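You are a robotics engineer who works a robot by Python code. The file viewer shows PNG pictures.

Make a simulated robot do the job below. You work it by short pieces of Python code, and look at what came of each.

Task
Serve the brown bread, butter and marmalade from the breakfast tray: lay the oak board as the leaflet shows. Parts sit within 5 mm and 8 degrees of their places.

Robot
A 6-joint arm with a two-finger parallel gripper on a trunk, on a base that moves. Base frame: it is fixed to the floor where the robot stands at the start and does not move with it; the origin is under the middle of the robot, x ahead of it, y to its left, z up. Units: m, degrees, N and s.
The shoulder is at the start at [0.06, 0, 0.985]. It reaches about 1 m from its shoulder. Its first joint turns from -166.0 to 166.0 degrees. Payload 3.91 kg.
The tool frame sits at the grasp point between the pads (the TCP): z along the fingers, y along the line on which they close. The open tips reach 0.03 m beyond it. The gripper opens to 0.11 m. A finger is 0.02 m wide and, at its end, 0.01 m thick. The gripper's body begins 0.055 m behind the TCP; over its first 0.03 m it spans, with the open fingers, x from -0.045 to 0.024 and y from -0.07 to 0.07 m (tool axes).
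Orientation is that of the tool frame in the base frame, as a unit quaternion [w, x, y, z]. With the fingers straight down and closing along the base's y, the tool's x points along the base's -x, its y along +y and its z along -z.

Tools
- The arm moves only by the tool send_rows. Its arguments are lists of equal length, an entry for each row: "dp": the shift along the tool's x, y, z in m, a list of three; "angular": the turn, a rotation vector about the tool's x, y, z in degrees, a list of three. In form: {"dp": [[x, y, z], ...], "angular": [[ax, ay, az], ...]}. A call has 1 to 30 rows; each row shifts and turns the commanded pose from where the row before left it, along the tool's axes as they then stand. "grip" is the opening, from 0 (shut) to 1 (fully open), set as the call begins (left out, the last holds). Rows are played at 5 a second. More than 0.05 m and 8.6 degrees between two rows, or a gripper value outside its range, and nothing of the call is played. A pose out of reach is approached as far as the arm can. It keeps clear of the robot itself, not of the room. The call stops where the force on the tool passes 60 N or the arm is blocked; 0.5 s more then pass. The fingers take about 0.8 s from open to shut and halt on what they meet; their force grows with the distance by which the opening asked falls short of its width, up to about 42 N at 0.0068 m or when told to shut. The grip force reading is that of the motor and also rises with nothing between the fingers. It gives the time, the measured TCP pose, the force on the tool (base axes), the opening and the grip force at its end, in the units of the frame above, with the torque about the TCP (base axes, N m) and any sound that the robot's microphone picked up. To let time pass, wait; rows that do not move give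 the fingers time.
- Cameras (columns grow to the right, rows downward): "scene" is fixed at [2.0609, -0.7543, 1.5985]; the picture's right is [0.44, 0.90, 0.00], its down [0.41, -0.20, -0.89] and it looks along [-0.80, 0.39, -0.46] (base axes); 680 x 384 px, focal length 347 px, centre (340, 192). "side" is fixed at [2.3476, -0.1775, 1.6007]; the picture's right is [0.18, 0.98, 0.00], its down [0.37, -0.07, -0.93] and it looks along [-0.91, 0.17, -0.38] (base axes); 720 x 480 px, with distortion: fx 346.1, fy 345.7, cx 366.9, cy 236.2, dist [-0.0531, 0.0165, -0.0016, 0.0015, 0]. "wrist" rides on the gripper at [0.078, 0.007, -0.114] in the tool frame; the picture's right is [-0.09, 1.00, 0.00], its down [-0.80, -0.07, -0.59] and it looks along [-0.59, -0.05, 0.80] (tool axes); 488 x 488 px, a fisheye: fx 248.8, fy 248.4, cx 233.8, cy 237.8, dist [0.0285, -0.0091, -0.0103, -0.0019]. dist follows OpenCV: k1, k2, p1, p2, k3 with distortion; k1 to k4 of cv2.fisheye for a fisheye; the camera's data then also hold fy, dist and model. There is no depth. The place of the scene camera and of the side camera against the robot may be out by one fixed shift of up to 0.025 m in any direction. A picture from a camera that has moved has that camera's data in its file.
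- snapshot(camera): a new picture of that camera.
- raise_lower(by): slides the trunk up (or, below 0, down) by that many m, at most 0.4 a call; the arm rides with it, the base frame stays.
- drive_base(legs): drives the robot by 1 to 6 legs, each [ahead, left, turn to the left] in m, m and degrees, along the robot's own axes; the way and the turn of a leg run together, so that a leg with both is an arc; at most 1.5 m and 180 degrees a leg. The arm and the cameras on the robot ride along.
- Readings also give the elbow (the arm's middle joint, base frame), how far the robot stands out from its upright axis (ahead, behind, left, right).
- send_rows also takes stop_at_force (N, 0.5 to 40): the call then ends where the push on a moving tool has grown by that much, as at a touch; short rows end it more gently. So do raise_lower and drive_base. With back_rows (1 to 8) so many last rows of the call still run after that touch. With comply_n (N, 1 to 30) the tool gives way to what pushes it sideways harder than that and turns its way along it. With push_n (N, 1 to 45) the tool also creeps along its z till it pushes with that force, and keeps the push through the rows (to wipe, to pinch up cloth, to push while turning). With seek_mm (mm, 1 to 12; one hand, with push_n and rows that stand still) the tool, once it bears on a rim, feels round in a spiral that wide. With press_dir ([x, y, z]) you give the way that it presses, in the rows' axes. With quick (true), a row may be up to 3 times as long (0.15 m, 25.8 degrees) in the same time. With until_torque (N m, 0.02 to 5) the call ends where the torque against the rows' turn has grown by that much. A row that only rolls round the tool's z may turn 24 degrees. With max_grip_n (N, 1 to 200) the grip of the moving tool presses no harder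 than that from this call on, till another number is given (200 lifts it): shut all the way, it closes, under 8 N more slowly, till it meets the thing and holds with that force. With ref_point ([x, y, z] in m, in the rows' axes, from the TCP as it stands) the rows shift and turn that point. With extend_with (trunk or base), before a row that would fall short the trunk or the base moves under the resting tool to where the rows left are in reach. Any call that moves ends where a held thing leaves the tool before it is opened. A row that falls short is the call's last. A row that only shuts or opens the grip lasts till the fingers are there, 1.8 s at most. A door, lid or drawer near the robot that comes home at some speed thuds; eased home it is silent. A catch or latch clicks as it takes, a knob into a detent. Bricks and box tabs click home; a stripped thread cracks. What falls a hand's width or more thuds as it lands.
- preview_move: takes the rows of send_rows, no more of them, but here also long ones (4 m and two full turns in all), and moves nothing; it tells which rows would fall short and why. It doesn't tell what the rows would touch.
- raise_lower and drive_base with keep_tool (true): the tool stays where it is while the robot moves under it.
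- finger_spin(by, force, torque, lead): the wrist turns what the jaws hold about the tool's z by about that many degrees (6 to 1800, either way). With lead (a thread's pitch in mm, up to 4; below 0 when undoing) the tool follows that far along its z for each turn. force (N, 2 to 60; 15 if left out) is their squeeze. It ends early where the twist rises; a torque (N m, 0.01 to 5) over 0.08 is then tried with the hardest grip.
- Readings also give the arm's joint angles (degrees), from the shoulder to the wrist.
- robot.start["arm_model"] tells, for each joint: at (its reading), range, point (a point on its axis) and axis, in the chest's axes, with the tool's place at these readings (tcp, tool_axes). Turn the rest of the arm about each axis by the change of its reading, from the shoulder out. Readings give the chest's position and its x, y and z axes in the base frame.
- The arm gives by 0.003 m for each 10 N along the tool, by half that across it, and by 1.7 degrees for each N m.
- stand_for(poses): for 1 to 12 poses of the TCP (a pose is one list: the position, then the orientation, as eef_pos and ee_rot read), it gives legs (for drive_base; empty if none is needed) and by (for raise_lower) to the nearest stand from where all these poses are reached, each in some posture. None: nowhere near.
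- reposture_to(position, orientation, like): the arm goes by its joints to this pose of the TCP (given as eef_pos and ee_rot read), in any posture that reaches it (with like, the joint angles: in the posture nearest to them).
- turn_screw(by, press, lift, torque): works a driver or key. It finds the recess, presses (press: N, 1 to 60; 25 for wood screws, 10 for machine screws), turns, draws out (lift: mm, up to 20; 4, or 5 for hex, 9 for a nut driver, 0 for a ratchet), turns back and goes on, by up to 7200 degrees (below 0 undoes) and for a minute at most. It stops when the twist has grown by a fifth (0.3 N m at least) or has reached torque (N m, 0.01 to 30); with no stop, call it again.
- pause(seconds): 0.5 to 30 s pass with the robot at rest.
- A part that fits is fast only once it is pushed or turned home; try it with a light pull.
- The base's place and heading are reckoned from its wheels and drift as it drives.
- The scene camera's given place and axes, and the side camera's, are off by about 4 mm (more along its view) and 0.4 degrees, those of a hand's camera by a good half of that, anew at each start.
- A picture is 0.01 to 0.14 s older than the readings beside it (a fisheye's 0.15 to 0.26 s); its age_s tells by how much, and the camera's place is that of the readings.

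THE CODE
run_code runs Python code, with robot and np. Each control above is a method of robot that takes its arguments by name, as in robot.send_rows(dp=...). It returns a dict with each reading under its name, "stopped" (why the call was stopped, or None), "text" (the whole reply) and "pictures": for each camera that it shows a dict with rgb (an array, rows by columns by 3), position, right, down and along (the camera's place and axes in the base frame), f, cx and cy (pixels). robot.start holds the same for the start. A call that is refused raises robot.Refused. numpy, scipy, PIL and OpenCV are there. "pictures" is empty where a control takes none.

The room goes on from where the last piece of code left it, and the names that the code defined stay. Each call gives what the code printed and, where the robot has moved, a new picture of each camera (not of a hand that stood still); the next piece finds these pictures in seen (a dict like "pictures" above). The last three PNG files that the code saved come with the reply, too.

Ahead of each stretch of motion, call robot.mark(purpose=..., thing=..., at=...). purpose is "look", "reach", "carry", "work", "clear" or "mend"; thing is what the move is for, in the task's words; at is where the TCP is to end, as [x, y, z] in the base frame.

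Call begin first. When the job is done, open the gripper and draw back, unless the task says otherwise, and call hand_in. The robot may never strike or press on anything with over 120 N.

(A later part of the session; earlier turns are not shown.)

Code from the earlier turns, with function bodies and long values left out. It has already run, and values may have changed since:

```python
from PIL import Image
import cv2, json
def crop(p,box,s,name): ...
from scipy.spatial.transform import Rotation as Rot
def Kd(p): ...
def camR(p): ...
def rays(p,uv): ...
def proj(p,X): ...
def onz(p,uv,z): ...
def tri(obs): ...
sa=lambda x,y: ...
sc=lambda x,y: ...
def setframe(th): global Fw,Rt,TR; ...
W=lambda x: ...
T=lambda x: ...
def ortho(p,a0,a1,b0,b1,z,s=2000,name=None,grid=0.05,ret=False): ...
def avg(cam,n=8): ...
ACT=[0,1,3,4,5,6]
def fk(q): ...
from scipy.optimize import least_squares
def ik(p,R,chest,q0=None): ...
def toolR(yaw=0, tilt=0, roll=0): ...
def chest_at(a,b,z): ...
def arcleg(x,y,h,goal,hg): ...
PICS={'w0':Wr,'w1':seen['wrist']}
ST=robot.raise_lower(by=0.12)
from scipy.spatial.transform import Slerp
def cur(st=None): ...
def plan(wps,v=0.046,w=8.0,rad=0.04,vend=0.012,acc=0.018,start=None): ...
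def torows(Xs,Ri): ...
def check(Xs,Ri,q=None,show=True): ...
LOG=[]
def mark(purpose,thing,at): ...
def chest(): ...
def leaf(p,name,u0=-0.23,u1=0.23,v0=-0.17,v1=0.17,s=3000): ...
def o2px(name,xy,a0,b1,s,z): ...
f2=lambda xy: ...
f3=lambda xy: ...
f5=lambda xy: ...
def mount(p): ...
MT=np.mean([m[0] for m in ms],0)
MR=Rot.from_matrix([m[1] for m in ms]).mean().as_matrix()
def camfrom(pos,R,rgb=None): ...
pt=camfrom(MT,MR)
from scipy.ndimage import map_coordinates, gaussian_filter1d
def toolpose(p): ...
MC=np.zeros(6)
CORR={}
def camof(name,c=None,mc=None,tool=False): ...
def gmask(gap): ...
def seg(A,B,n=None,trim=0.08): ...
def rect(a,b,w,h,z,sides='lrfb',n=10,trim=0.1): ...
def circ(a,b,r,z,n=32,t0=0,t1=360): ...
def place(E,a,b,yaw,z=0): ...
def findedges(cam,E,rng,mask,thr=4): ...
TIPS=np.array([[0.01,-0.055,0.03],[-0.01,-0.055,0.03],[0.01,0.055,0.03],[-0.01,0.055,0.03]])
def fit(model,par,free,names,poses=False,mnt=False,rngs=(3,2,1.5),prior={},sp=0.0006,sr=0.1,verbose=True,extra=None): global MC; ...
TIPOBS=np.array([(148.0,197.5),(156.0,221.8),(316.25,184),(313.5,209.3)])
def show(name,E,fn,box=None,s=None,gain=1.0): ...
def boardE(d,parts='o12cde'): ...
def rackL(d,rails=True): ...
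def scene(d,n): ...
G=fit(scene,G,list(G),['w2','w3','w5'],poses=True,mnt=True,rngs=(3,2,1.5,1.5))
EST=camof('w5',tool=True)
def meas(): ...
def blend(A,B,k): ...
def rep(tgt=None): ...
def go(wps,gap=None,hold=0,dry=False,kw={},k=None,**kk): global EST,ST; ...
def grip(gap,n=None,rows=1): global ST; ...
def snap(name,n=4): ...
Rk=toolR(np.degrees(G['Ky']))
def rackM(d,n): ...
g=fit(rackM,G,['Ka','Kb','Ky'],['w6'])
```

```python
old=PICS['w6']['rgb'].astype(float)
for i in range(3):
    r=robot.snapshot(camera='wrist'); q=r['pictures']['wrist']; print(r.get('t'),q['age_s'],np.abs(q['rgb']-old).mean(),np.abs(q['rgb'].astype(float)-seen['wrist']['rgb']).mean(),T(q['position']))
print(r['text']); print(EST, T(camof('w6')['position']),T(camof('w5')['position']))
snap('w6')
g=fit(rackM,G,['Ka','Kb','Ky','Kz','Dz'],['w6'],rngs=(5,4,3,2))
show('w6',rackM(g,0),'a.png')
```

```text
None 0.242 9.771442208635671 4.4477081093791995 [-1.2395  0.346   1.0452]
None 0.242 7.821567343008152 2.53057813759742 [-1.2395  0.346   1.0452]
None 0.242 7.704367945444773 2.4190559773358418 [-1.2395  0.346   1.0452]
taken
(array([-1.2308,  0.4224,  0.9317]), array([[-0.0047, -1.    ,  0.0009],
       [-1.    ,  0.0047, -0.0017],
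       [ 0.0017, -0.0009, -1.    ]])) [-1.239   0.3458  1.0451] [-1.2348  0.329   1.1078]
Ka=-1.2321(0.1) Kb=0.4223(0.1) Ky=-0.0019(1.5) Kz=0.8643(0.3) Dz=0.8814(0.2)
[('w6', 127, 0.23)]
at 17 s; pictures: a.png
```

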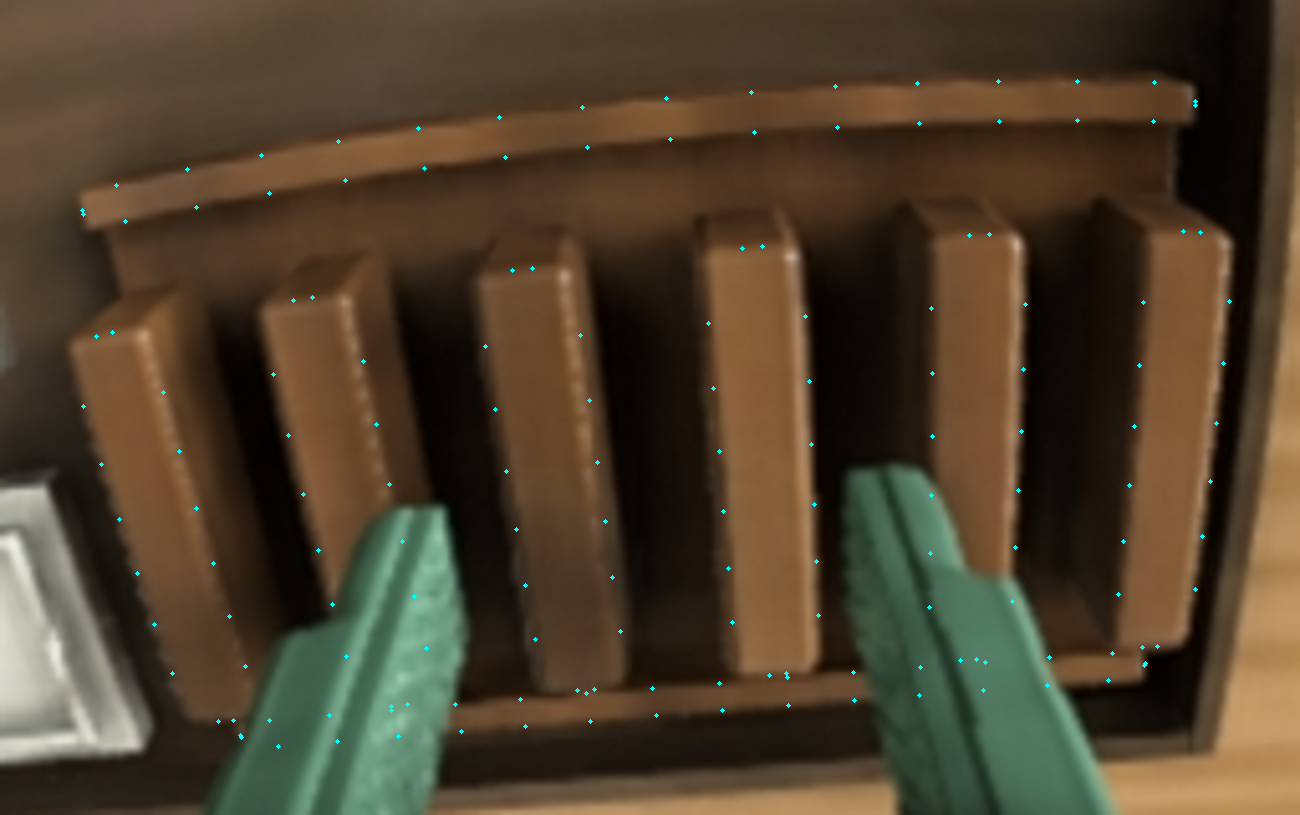

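```python
old2=PICS['w6']['rgb'].astype(float)
ST=robot.pause(seconds=0.5); rep(EST)
snap('w6')
new=PICS['w6']['rgb'].astype(float); print(np.abs(new-old2).mean(),np.abs(new-old).mean())
g=fit(rackM,G,['Ka','Kb','Ky','Kz','Dz'],['w6'],rngs=(5,4,3,2))
Image.fromarray(np.hstack([np.dstack([old[...,1],old2[...,1],new[...,1]]).astype(np.uint8),new.astype(np.uint8)])).resize((1464,732)).save('a.png')
```

```text
t 17.3 meas [-1.231   0.4232  0.9317] err mm [-0.2  0.7 -0.1] deg [-0.2  -0.1  -0.09] F [ 0.7 -0.1  0.8] M [ 0.01 -0.   -0.01] gap 0.0503 gf 0.0 stopped None chest z 1.1038
   > mean force: [0.04, -0.19, 0.18]
11.470845370868046 12.093931962734032
Ka=-1.2289(0.1) Kb=0.4238(0.4) Ky=-0.0123(4.2) Kz=0.8706(0.7) Dz=0.8878(0.3)
[('w6', 59, 0.48)]
at 17 s; pictures: scene, wrist, side, a.png
```

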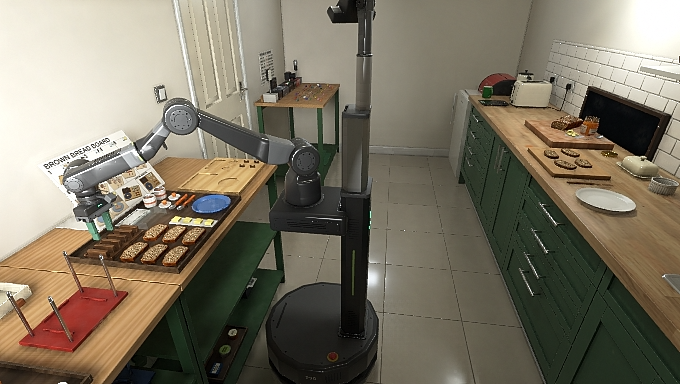

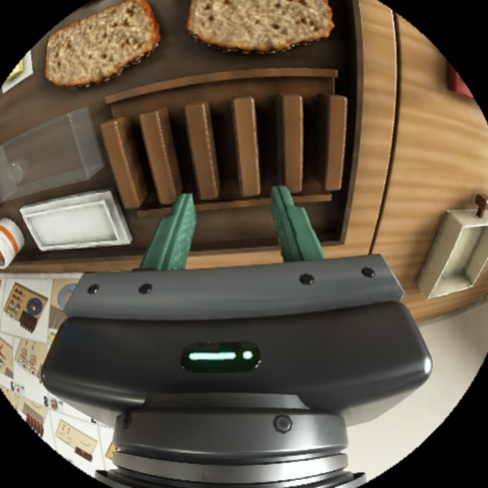

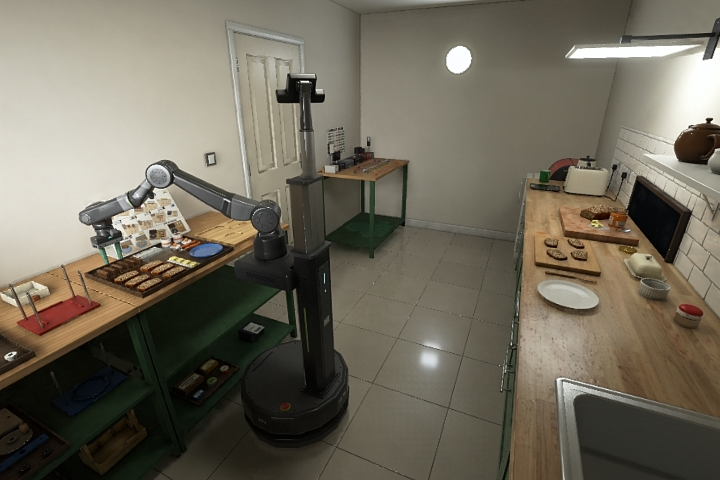

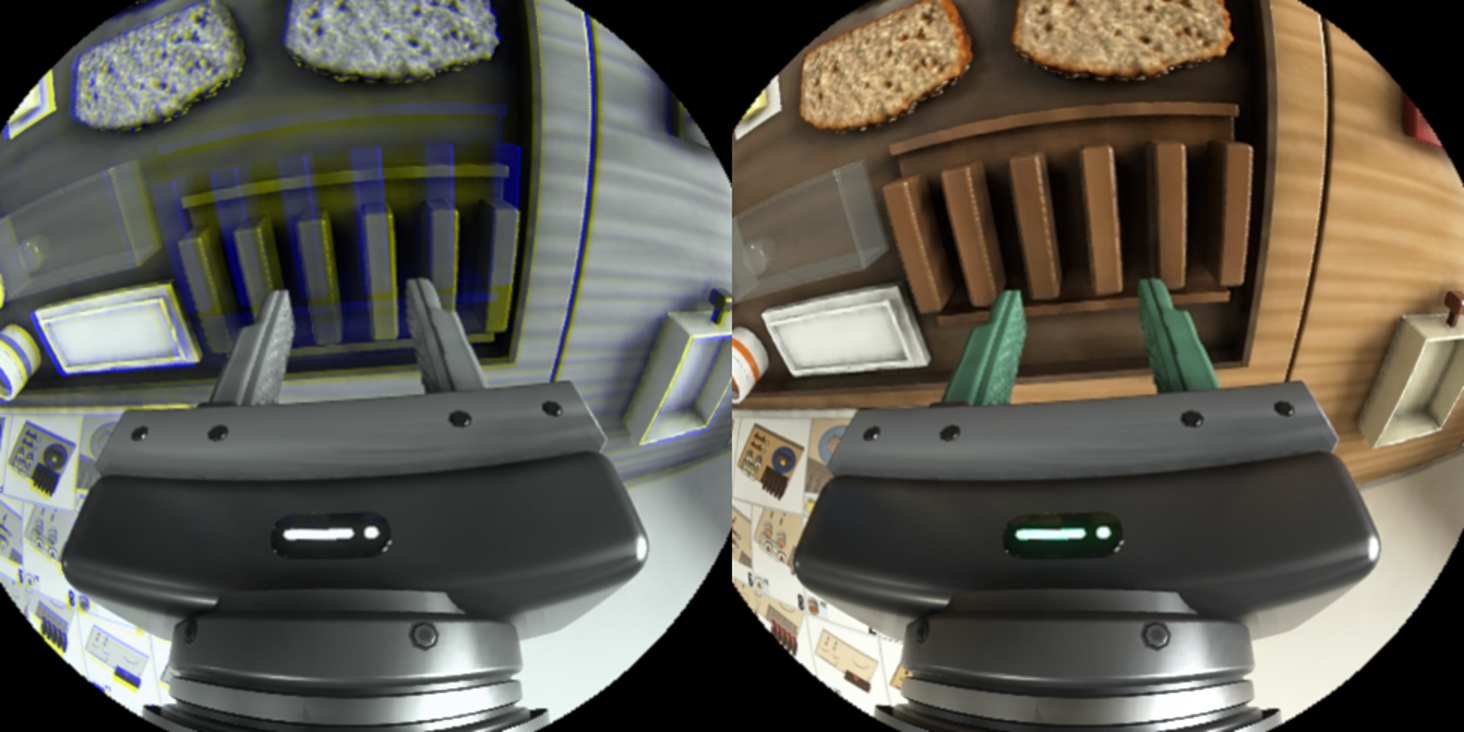

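```python
g=dict(G); g['Kb']=0.394; g['Ka']=-1.228
g=fit(rackM,g,['Ka','Kb','Ky'],['w6'],rngs=(7,5,3,2))
g=fit(rackM,g,['Ka','Kb','Ky','Kz','Dz'],['w6'],rngs=(2,1.5))
show('w6',rackM(g,0),'a.png')
ortho(camof('w6'),-1.36,-0.95,0.22,0.53,0.870,3200,'b.png',grid=0.02);
```

```text
Ka=-1.2292(0.1) Kb=0.3919(0.1) Ky=0.0020(1.5)
[('w6', 145, 0.47)]
Ka=-1.2288(0.1) Kb=0.3921(0.1) Ky=0.0006(1.5) Kz=0.8695(0.3) Dz=0.8865(0.2)
[('w6', 142, 0.35)]
at 17 s; pictures: a.png, b.png
```

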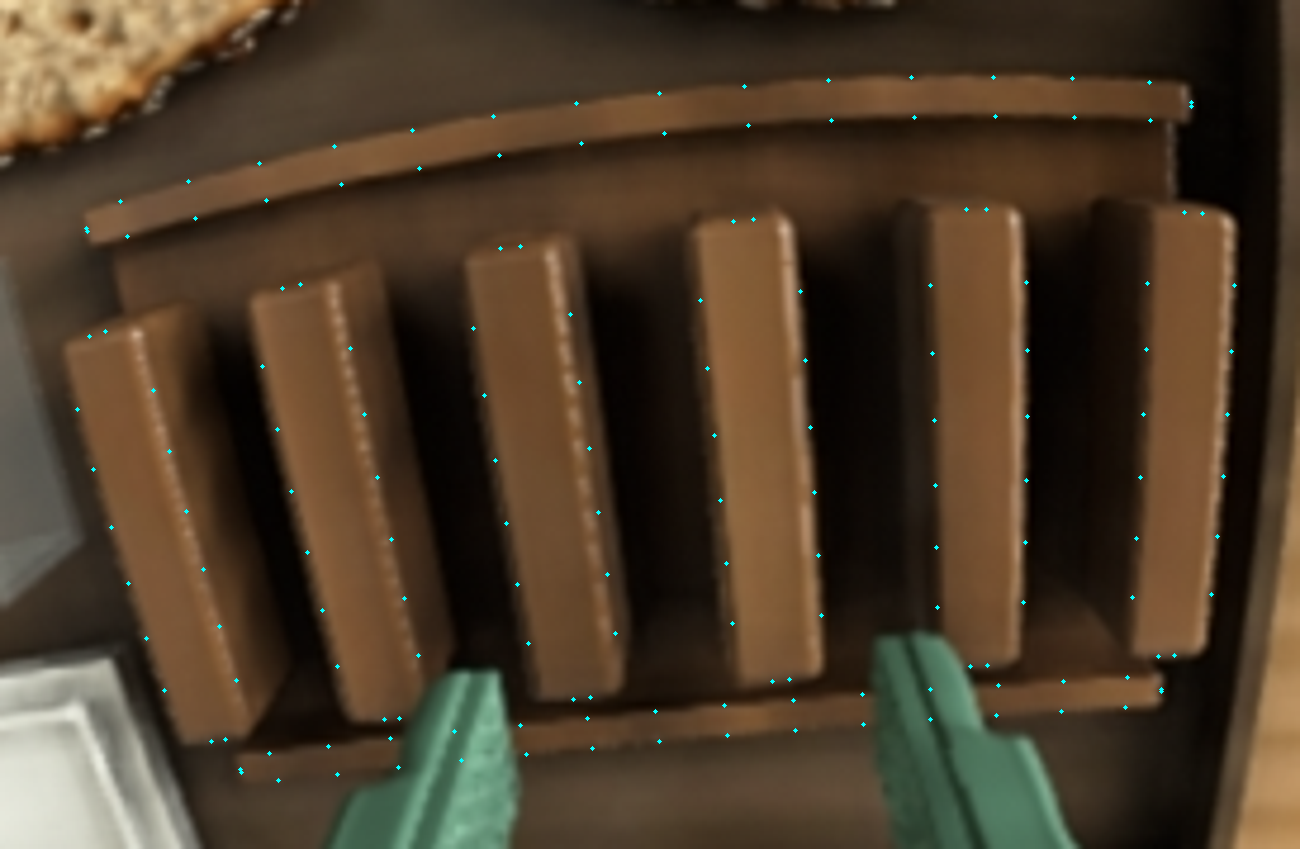

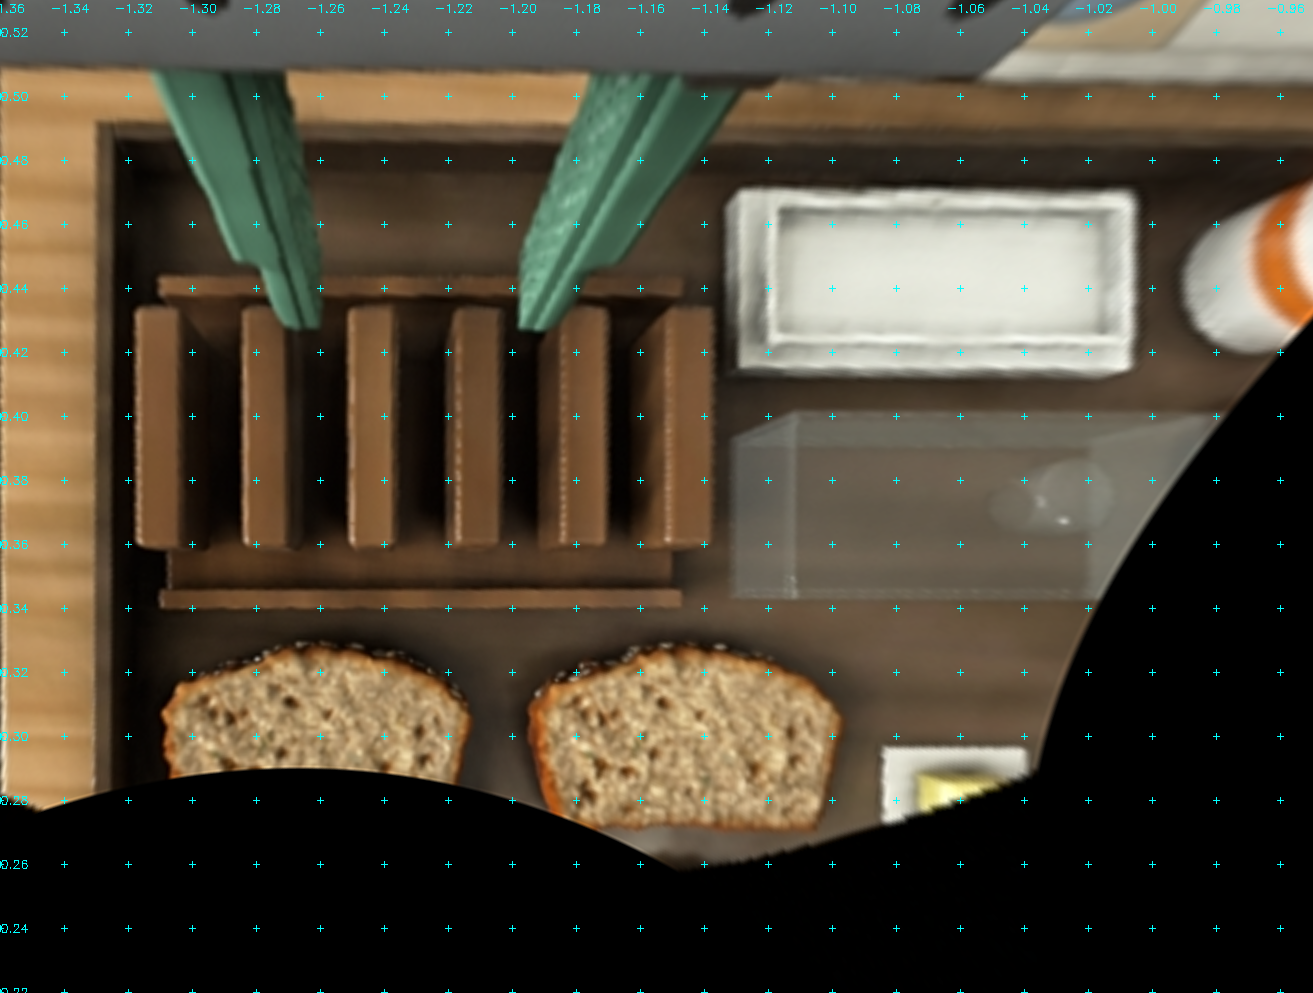

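```python
K1=g
mark('reach','bread rack',[K1['Ka'],K1['Kb'],0.900])
Rk=toolR(np.degrees(K1['Ky']))
go([([K1['Ka'],K1['Kb'],0.930],Rk,0.008),([K1['Ka'],K1['Kb'],0.900],Rk)],hold=3,kw=dict(stop_at_force=8))
snap('w7')
g=fit(rackM,K1,['Ka','Kb','Ky','Kz','Dz'],['w7'],rngs=(4,3,2))
show('w7',rackM(g,0),'a.png')
```

```text
t 20.2 meas [-1.2295  0.3923  0.9006] err mm [-0.7  0.3  0.6] deg [-0.32 -0.15 -0.39] F [-0.4  0.4  0.1] M [ 0.01 -0.01 -0.02] gap 0.0503 gf 0.1 stopped None chest z 1.1039
   > mean force: [0.43, 0.07, -0.29]
Ka=-1.2289(0.1) Kb=0.3917(0.1) Ky=0.0045(1.3) Kz=0.8690(0.3) Dz=0.8859(0.2)
[('w7', 114, 0.3)]
at 20 s; pictures: scene, wrist, side, a.png
```

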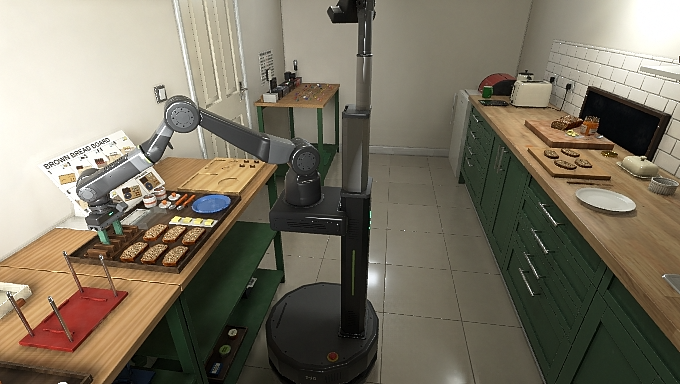

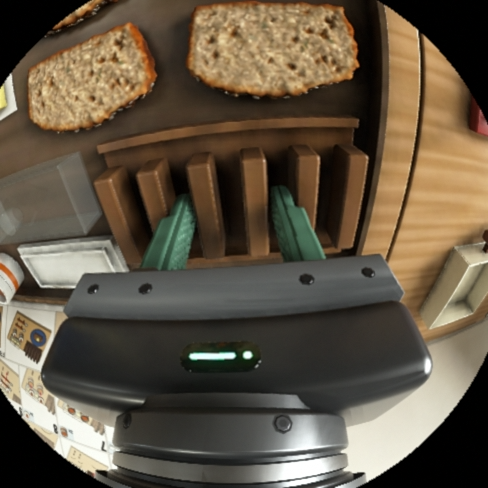

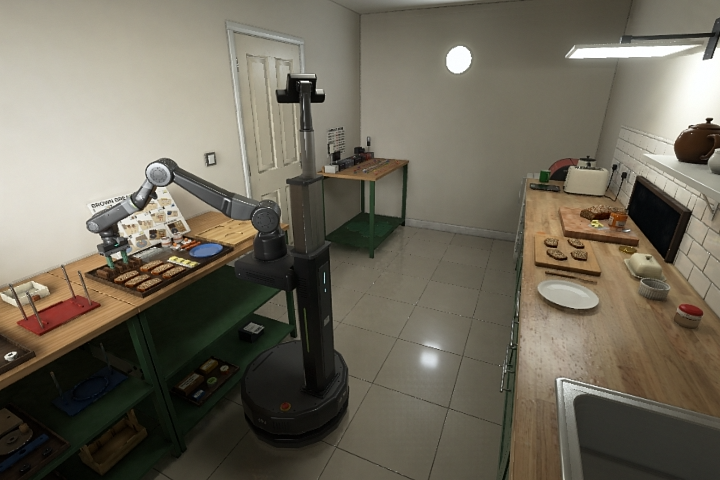

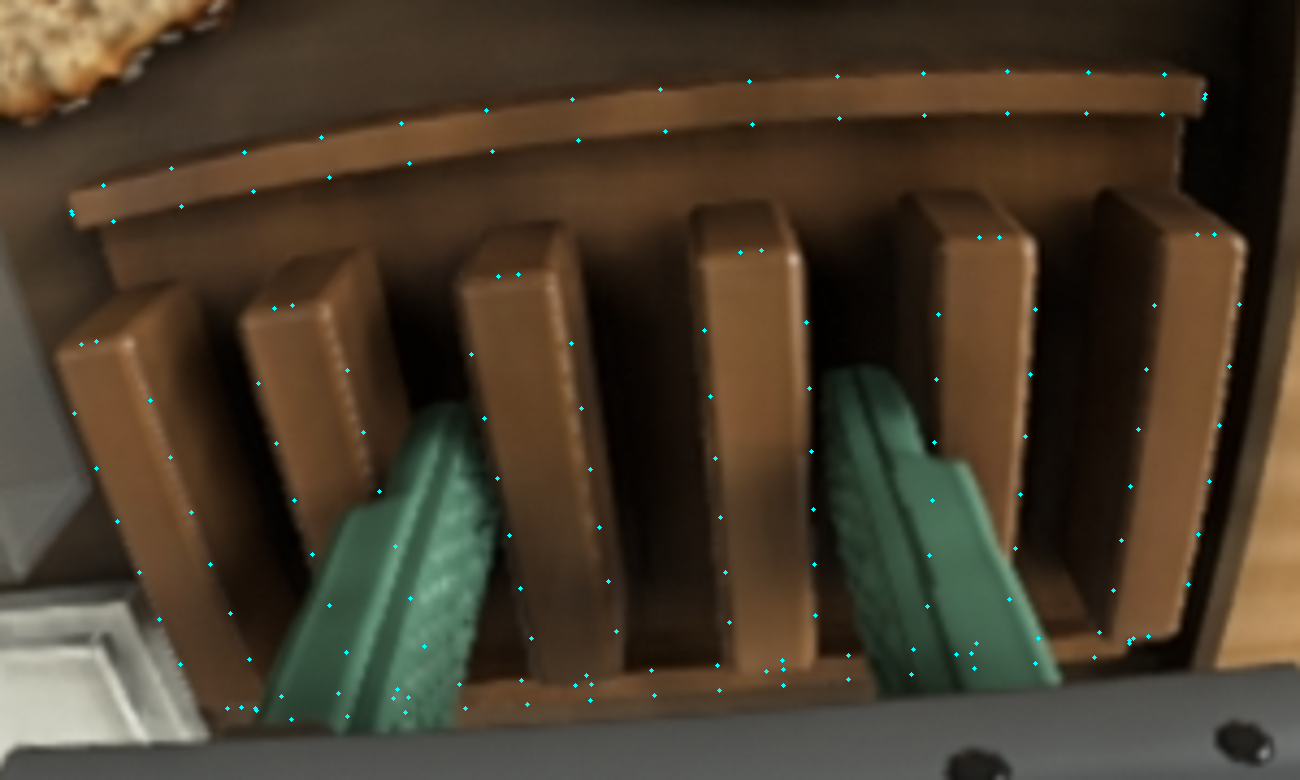

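```python
K1=g
grip(0,n=25)
def bpt(d,a,b): 
    c,s=np.cos(d['By']),np.sin(d['By']); return np.array([d['Ba']+c*a-s*b,d['Bb']+s*a+c*b])
ra=bpt(G,G['r1a'],G['r1b']); print(ra)
mark('carry','bread rack',[ra[0],ra[1],0.904])
x=EST[0]
go([([x[0],x[1],0.98],None,0.04),([ra[0],ra[1],0.98],toolR(0),0.05),([ra[0],ra[1],0.925],toolR(0))],hold=3)
snap('w8')
g=dict(K1); g.update(Ka=EST[0][0],Kb=EST[0][1],Ky=0.,Kz=K1['Kz']+0.025,Dz=K1['Dz']+0.025)
g=fit(rackM,g,['Ka','Kb','Ky','Kz','Dz'],['w8'],rngs=(4,3,2)); K2=g
show('w8',np.vstack([rackM(g,0),boardE(G)]),'a.png',box=(0,0,420,280))
```

```text
t 21.2 meas [-1.2289  0.3917  0.9007] err mm [ 0.1 -0.5  0.5] deg [-0.3  -0.03  0.37] F [0.5 0.5 0.1] M [ 0.06 -0.18  0.03] gap 0.0436 gf 22.3 stopped None chest z 1.1039
   > mean force: [0.08, -0.54, 0.22]
[-0.7073  0.3513]
t 25.7 meas [-0.7069  0.3505  0.9239] err mm [ 0.4 -0.8 -1.1] deg [-0.11 -0.05  0.2 ] F [-0.9 -0.3 -2.5] M [0.02 0.02 0.02] gap 0.0436 gf 21.9 stopped None chest z 1.105
   > mean force: [0.27, 0.04, -1.91]
Ka=-0.7072(0.1) Kb=0.3503(0.1) Ky=-0.0001(1.6) Kz=0.8934(0.3) Dz=0.9106(0.2)
[('w8', 107, 0.4)]
at 26 s; pictures: scene, wrist, side, a.png
```

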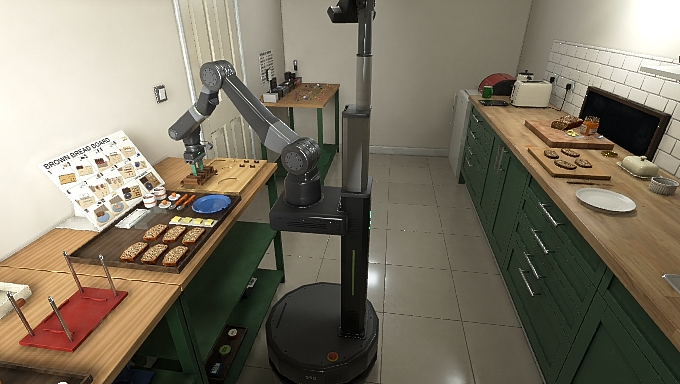

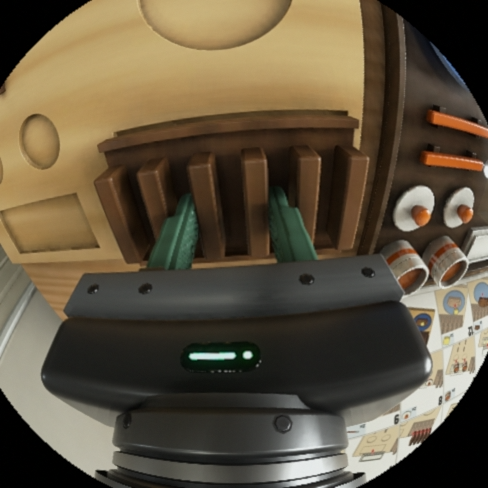

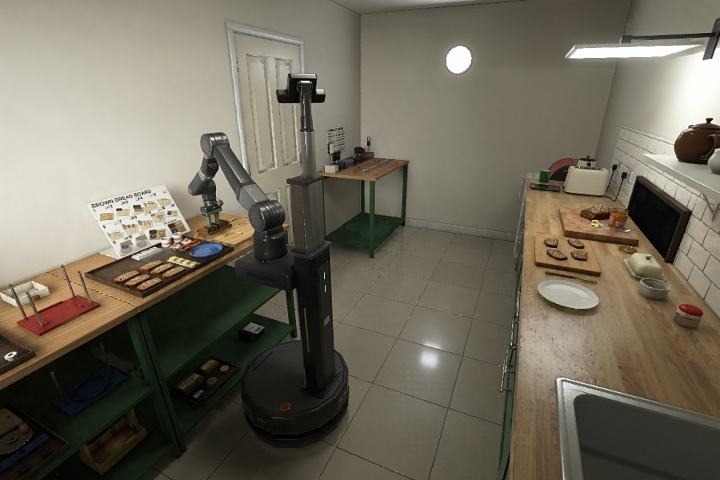

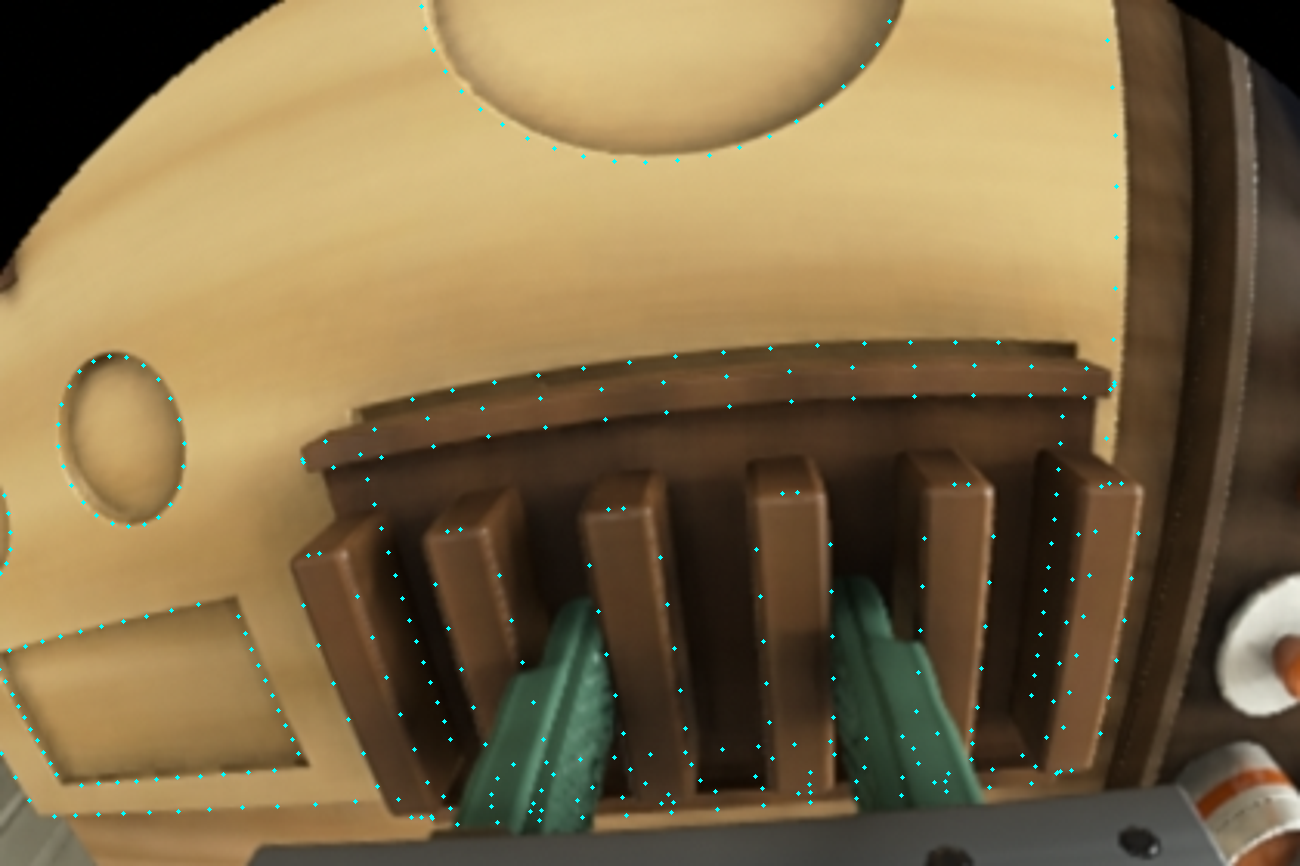

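```python
import inspect
def hullmask(name,X,dil=5,base=None):
    m=np.ones((488,488),np.uint8) if base is None else base.copy()
    cv2.fillConvexPoly(m,cv2.convexHull(np.int32(np.clip(proj(camof(name),W(np.array(X))),-300,800).round())),0)
    return cv2.erode(m,np.ones((dil,dil))) if dil else m
def box3(a,b,w,h,z0,z1): return [[a+i*w/2,b+j*h/2,z] for i in(-1,1) for j in(-1,1) for z in(z0,z1)]
SIG={'w2':2,'w3':2,'w5':3}
def fit(model,par,free,names,poses=False,mnt=False,rngs=(3,2,1.5),prior={},sp=0.0006,sr=0.12,verbose=True,extra=None):
    global MC
    par=dict(par); nf=len(free); pn=list(names) if poses is True else list(poses or [])
    x=np.r_[[par[k] for k in free],np.concatenate([CORR.get(n,np.zeros(6)) for n in pn]) if pn else [],MC if mnt else []]; x0=x.copy()
    def un(x):
        d=dict(par); d.update(zip(free,x[:nf])); cs={n:x[nf+6*i:nf+6*i+6] for i,n in enumerate(pn)}; mc=x[-6:] if mnt else MC
        return d,cs,mc
    masks={n:PICS[n].get('mask',1)*gmask(PICS[n]['st']['finger_gap']) for n in names}
    for rng in rngs:
        d,cs,mc=un(x); M={n:findedges(camof(n,cs.get(n),mc),model(d,n),rng,masks[n]) for n in names}
        def res(x,split=False):
            d,cs,mc=un(x); out=[]
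            for n in names:
                uv,nn,ok=M[n]; e=((proj(camof(n,cs.get(n),mc),W(model(d,n)[ok,:3]))-uv[ok])*nn[ok]).sum(1)
                out.append(e if split else np.sign(e)*np.sqrt(np.log1p((e/0.5)**2))*0.5/0.7)
            if split: return out
            for n in pn: out.append(cs[n]/np.r_[[sp]*3,[np.radians(sr)]*3]/SIG.get(n,1))
            out.append([(x[i]-x0[i])/prior.get(k,0.02) for i,k in enumerate(free)])
            if mnt:
                out.append(mc/np.r_[[0.002]*3,[np.radians(.25)]*3])
                out.append((proj(camfrom(MT+mc[:3],Rot.from_rotvec(mc[3:]).as_matrix()@MR),TIPS)-TIPOBS).ravel()/0.7)
            if extra: out.append(extra(d))
            return np.concatenate(out)
        r_=least_squares(res,x,x_scale=0.001,max_nfev=15); x=r_.x
    d,cs,mc=un(x); CORR.update(cs); MC=mc
    if verbose:
        sd=np.sqrt(np.diag(np.linalg.inv(r_.jac.T@r_.jac)))
        print(' '.join('%s=%.4f(%.1f)'%(k,d[k],sd[i]*1000) for i,k in enumerate(free)))
        print([(n,len(e),round(float(np.median(np.abs(e))),2)) for n,e in zip(names,res(x,True)) if len(e)])
        for n in pn: print('  ',n,(cs[n][:3]*1000).round(1),np.degrees(cs[n][3:]).round(2))
        if mnt: print('mount',(mc[:3]*1000).round(1),np.degrees(mc[3:]).round(2))
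    return d
PICS['w8']['mask']=hullmask('w8',box3(K2['Ka'],K2['Kb'],.164,.104,K2['Kz']-.014,K2['Kz'])+box3(K2['Ka'],K2['Kb'],.164,.068,K2['Kz'],K2['Dz']),3)
G.update(K1a=K1['Ka'],K1b=K1['Kb'],K1y=0.)
def scene2(d,n):
    if n in('w2','w3','w5'): return scene(d,n)
    E=[circ(d['L1a'],d['L1b'],d['Lr'],d['Lz'],20),circ(d['L2a'],d['L2b'],d['Lr'],d['Lz'],20)]
    if n in('w6','w7'): E=[place(rackL(d),d['K1a'],d['K1b'],d['K1y'],d['Kz']),place(rect(0,0,d['Hw'],d['Hh'],0,'fb'),d['Ha'],d['Hb'],d['Hy'],d['Hz'])]
    if n=='w8': E.append(boardE(d))
    return np.vstack(E)
G=fit(scene2,G,list(G),['w2','w3','w5','w6','w7','w8'],poses=True,mnt=True,rngs=(4,3,2,1.5))
m=PICS['w8'].pop('mask')
K2=fit(rackM,{**G,**{k:K2[k] for k in['Ka','Kb','Ky','Kz','Dz']}},['Ka','Kb','Ky','Kz','Dz'],['w8']); PICS['w8']['mask']=m
print('recess',bpt(G,G['r1a'],G['r1b']),G['By'],'tool',camof('w8',tool=True))
show('w8',np.vstack([rackM(K2,0),boardE(G)]),'a.png',box=(0,0,420,280))
```

```text
Ba=-0.6087(0.8) Bb=0.2645(0.8) By=-0.0003(1.9) Bz=0.8677(1.2) Bw=0.3890(1.4) Bh=0.2986(1.1) r1a=-0.0999(0.5) r1b=0.0857(0.4) r1w=0.1652(0.8) r1h=0.1064(0.5) r2a=0.0991(0.5) r2b=0.1042(0.5) r2w=0.1284(0.8) r2h=0.0603(0.5) c1a=-0.0998(0.5) c1b=-0.0597(0.3) c1r=0.0492(0.2) c2a=0.0577(0.4) c2b=0.0219(0.3) c2r=0.0248(0.1) c3a=0.1415(0.6) Ty=-0.0050(4.4) Sa=-1.0476(1.0) Sb=0.2008(0.7) Sw=0.0488(0.4) Sh=0.1845(0.6) Sz=0.8560(1.1) Ka=-1.2319(1.5) Kb=0.4222(0.9) Ky=-0.0003(3.0) Kz=0.8697(1.1) Kw=0.1634(0.9) Kh=0.1035(0.6) Kt=0.0056(0.1) Dz=0.8868(1.0) Dp=0.0301(0.2) Dt=0.0124(0.1) Dh=0.0674(0.4) Ha=-1.0620(1.2) Hb=0.4466(0.9) Hy=-0.0050(4.5) Hz=0.8631(1.1) Hw=0.1274(1.0) Hh=0.0582(0.4) Pa=-0.9254(1.4) Pb=0.1838(0.7) Pz=0.8750(3.2) Pr=0.0765(0.7) L1a=-0.9483(1.1) L1b=0.3841(0.8) L2a=-0.8767(0.8) L2b=0.3835(0.8) Lz=0.8643(1.1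) Lr=0.0252(0.2) Ua=-1.0517(1.4) Ub=0.2019(0.7) Up=0.0460(0.2) Uw=0.0263(0.4) Uz=0.8652(1.5) K1a=-1.2290(0.5) K1b=0.3917(0.7) K1y=0.0035(2.3)
[('w2', 527, 0.13), ('w3', 539, 0.12), ('w5', 230, 0.18), ('w6', 164, 0.23), ('w7', 125, 0.24), ('w8', 157, 0.1)]
   w2 [-0.8  0.7  0.6] [-0.   -0.03 -0.14]
   w3 [-1.1  0.  -0.7] [-0.    0.04 -0.09]
   w5 [-1.3 -0.3 -1.6] [0.07 0.09 0.24]
   w6 [-0.1 -0.4 -0. ] [ 0.01 -0.01  0.04]
   w7 [0.1 0.  0.4] [-0.02  0.05 -0.09]
   w8 [ 0.6  0.2 -0.2] [ 0.   -0.04 -0.02]
mount [-0.7  0.8  0.6] [-0.01 -0.04  0.23]
Ka=-0.7069(0.1) Kb=0.3503(0.1) Ky=-0.0000(1.7) Kz=0.8940(0.4) Dz=0.9113(0.2)
[('w8', 105, 0.39)]
recess [-0.7086  0.3502] -0.0002669016950621595 tool (array([-0.7064,  0.351 ,  0.9242]), array([[ 0.0018, -1.    ,  0.0013],
       [-1.    , -0.0018, -0.0012],
       [ 0.0012, -0.0013, -1.    ]]))
at 26 s; pictures: a.png
```

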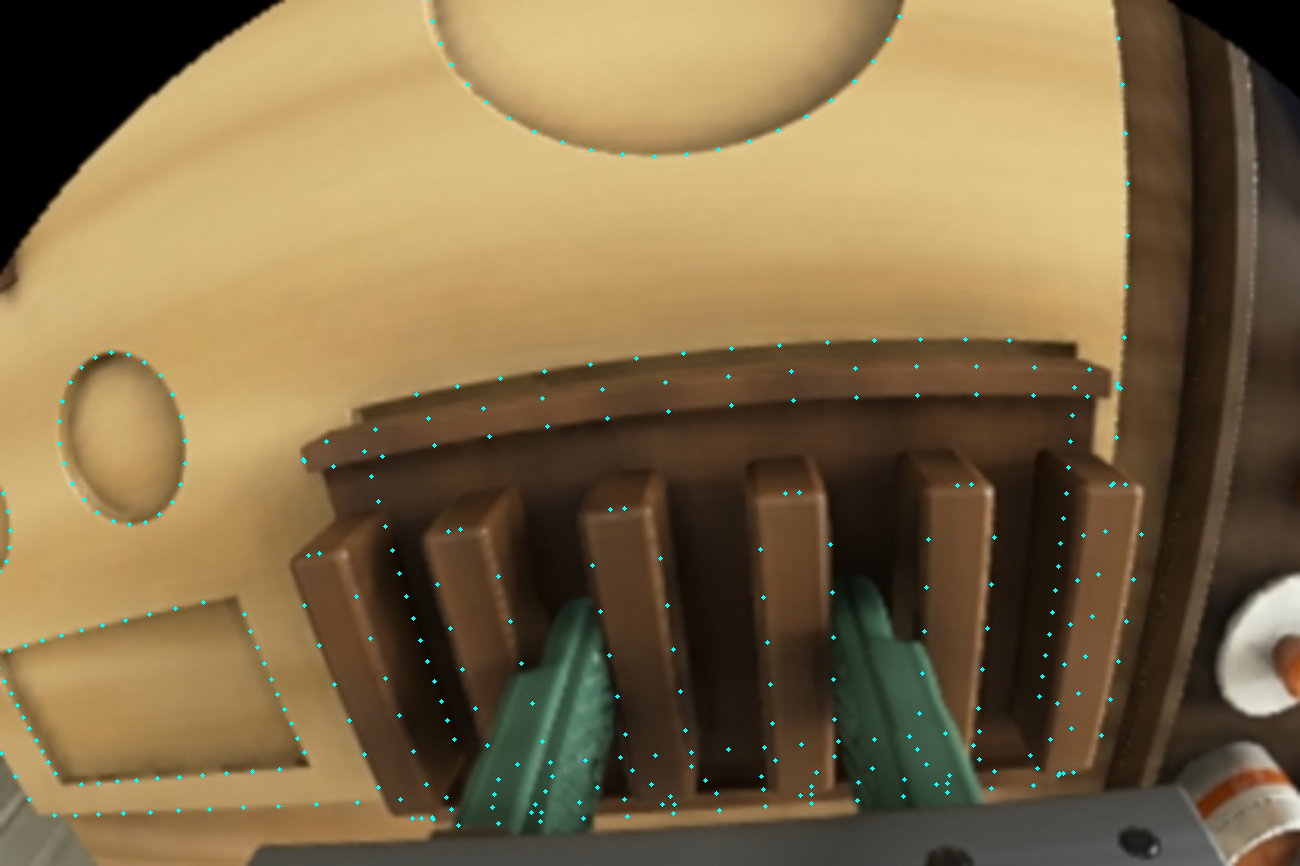

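```python
def down(dxy,fast,slow,f=3,step=0.0015,R=None,gap=None,kw={}):
    """shift by dxy while sinking 'fast', then sink up to 'slow' more in short rows with a force stop"""
    global ST,EST
    x,R0_=EST; R=R0_ if R is None else R
    n=max(2,int(np.ceil(fast/0.005))); Xs=[x];Ri=[R0_]; sl=Slerp([0,1],Rot.from_matrix([R0_,R]))
    for i in range(1,n+1):
        t=min(1,i/max(1,n-1)); Xs.append(x+np.r_[np.array(dxy)*t,-fast*i/n]); Ri.append(sl(t).as_matrix())
    m=int(np.ceil(slow/step))
    for i in range(m): Xs.append(Xs[-1]-[0,0,slow/m]); Ri.append(R)
    dp,an=torows(np.array(Xs),np.array(Ri))
    ST=robot.send_rows(dp=dp,angular=an,stop_at_force=f,**kw); LOG.append(ST['text']); rep((Xs[-1],R))
    EST=meas() if ST['stopped'] else blend((Xs[-1],R),meas(),0.3)
EST=camof('w8',tool=True)
d=bpt(G,G['r1a'],G['r1b'])-[K2['Ka'],K2['Kb']]
down(d,0.009,0.015,f=4)
```

```text
t 28.2 meas [-0.7088  0.3511  0.9062] err mm [-0.7  0.2  6. ] deg [-0.17 -0.02 -0.01] F [ 0.6  0.9 -0.3] M [-0.08 -0.06 -0.03] gap 0.0436 gf 21.8 stopped stopped in row 10: the force on the tool changed by as much as was asked; the commanded pose now lies on the row's line, as far along as the tool got chest z 1.105
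   > stopped in row 10: the force on the tool changed by as much as was asked; the commanded pose now lies on the row's line, as far along as the tool got
at 28 s; pictures: scene, wrist, side
```

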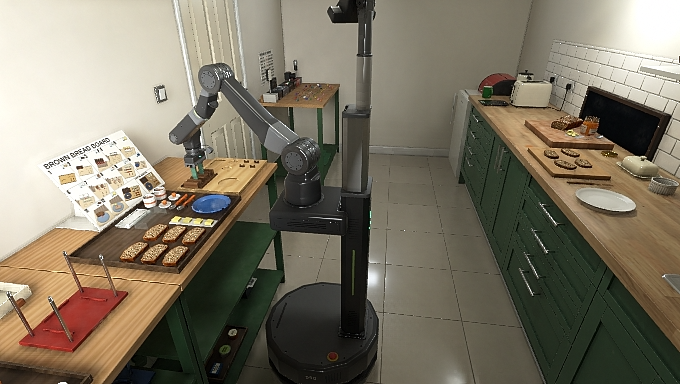

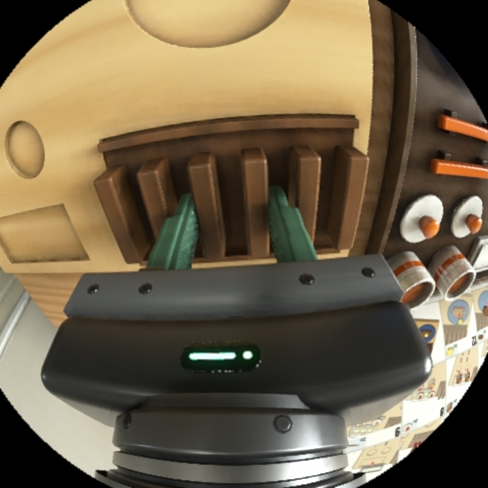

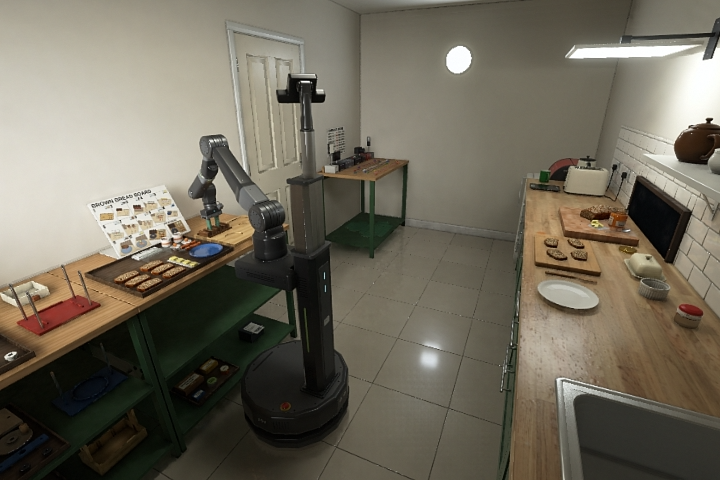

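```python
x,R=EST
ims=[]
for cam in ['scene','side']:
    p=avg(cam,4); uv=proj(p,W(x+[0,0,0.08])); b=(int(uv[0]-35),int(uv[1]-40),int(uv[0]+35),int(uv[1]+40))
    im=np.array(Image.fromarray(p['rgb']).crop(b).resize((700,800),Image.BICUBIC)); im=(255*(im/255.)**0.55).astype(np.uint8)
    for X in [[0,0,0.03],MT,[0.024,0.07,-0.055],[-0.045,0.07,-0.055],[0.024,-0.07,-0.055],[0,0,-0.135]]:
        u=proj(p,W(x+R@np.array(X))); cv2.circle(im,(int((u[0]-b[0]+.5)*10),int((u[1]-b[1]+.5)*10)),4,(255,0,0),-1)
    ims.append(im)
Image.fromarray(np.hstack(ims)).save('a.png')
ortho(camof('w7'),-1.335,-1.085,0.25,0.345,0.869,5500,'b.png',grid=0.01)
ortho(camof('w5'),-1.335,-1.085,0.25,0.345,0.869,5500,'c.png',grid=0.01)
for th in (35,40,45):
    for a in (-1.2615,-1.146):
        for b in (0.306,0.229,0.153):
            Rg=toolR(0,-th); tip=np.array([a,b,0.858]); p_=tip-Rg@np.array([-0.01,0,0.03])
            q,e=ik(W(p_),TR@Rg,chest()); print(th,a,b,p_,q.round(0)[ACT],round(e,1))
```

```text
35 -1.2615 0.306 [-1.2615  0.315   0.8883] [-33.  79.  28.  19. 102.  33.] 0.0
35 -1.2615 0.229 [-1.2615  0.238   0.8883] [-37.  71.  49.  20.  90.  32.] 0.0
35 -1.2615 0.153 [-1.2615  0.162   0.8883] [-41.  64.  63.  23.  81.  32.] 0.0
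35 -1.146 0.306 [-1.146   0.315   0.8883] [-25.  73.  44.  14.  95.  23.] 0.0
35 -1.146 0.229 [-1.146   0.238   0.8883] [-28.  65.  62.  16.  84.  22.] 0.0
35 -1.146 0.153 [-1.146   0.162   0.8883] [-32.  60.  76.  18.  75.  23.] 0.0
40 -1.2615 0.306 [-1.2615  0.3176  0.8874] [-32.  83.  22.  22. 109.  34.] 0.0
40 -1.2615 0.229 [-1.2615  0.2406  0.8874] [-36.  73.  44.  22.  96.  32.] 0.0
40 -1.2615 0.153 [-1.2615  0.1646  0.8874] [-40.  67.  60.  25.  86.  31.] 0.0
40 -1.146 0.306 [-1.146   0.3176  0.8874] [-25.  76.  39.  16. 102.  23.] 0.0
40 -1.146 0.229 [-1.146   0.2406  0.8874] [-28.  68.  58.  17.  90.  22.] 0.0
40 -1.146 0.153 [-1.146   0.1646  0.8874] [-31.  62.  73.  20.  81.  22.] 0.0
45 -1.2615 0.306 [-1.2615  0.3201  0.8863] [-32.  86.  16.  24. 115.  35.] 2.7
45 -1.2615 0.229 [-1.2615  0.2431  0.8863] [-35.  76.  40.  25. 102.  32.] 0.0
45 -1.2615 0.153 [-1.2615  0.1671  0.8863] [-39.  69.  56.  27.  92.  31.] 0.0
45 -1.146 0.306 [-1.146   0.3201  0.8863] [-24.  79.  34.  18. 109.  24.] 0.0
45 -1.146 0.229 [-1.146   0.2431  0.8863] [-27.  71.  54.  19.  97.  22.] 0.0
45 -1.146 0.153 [-1.146   0.1671  0.8863] [-30.  65.  70.  21.  87.  21.] 0.0
at 28 s; pictures: a.png, b.png, c.png
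```

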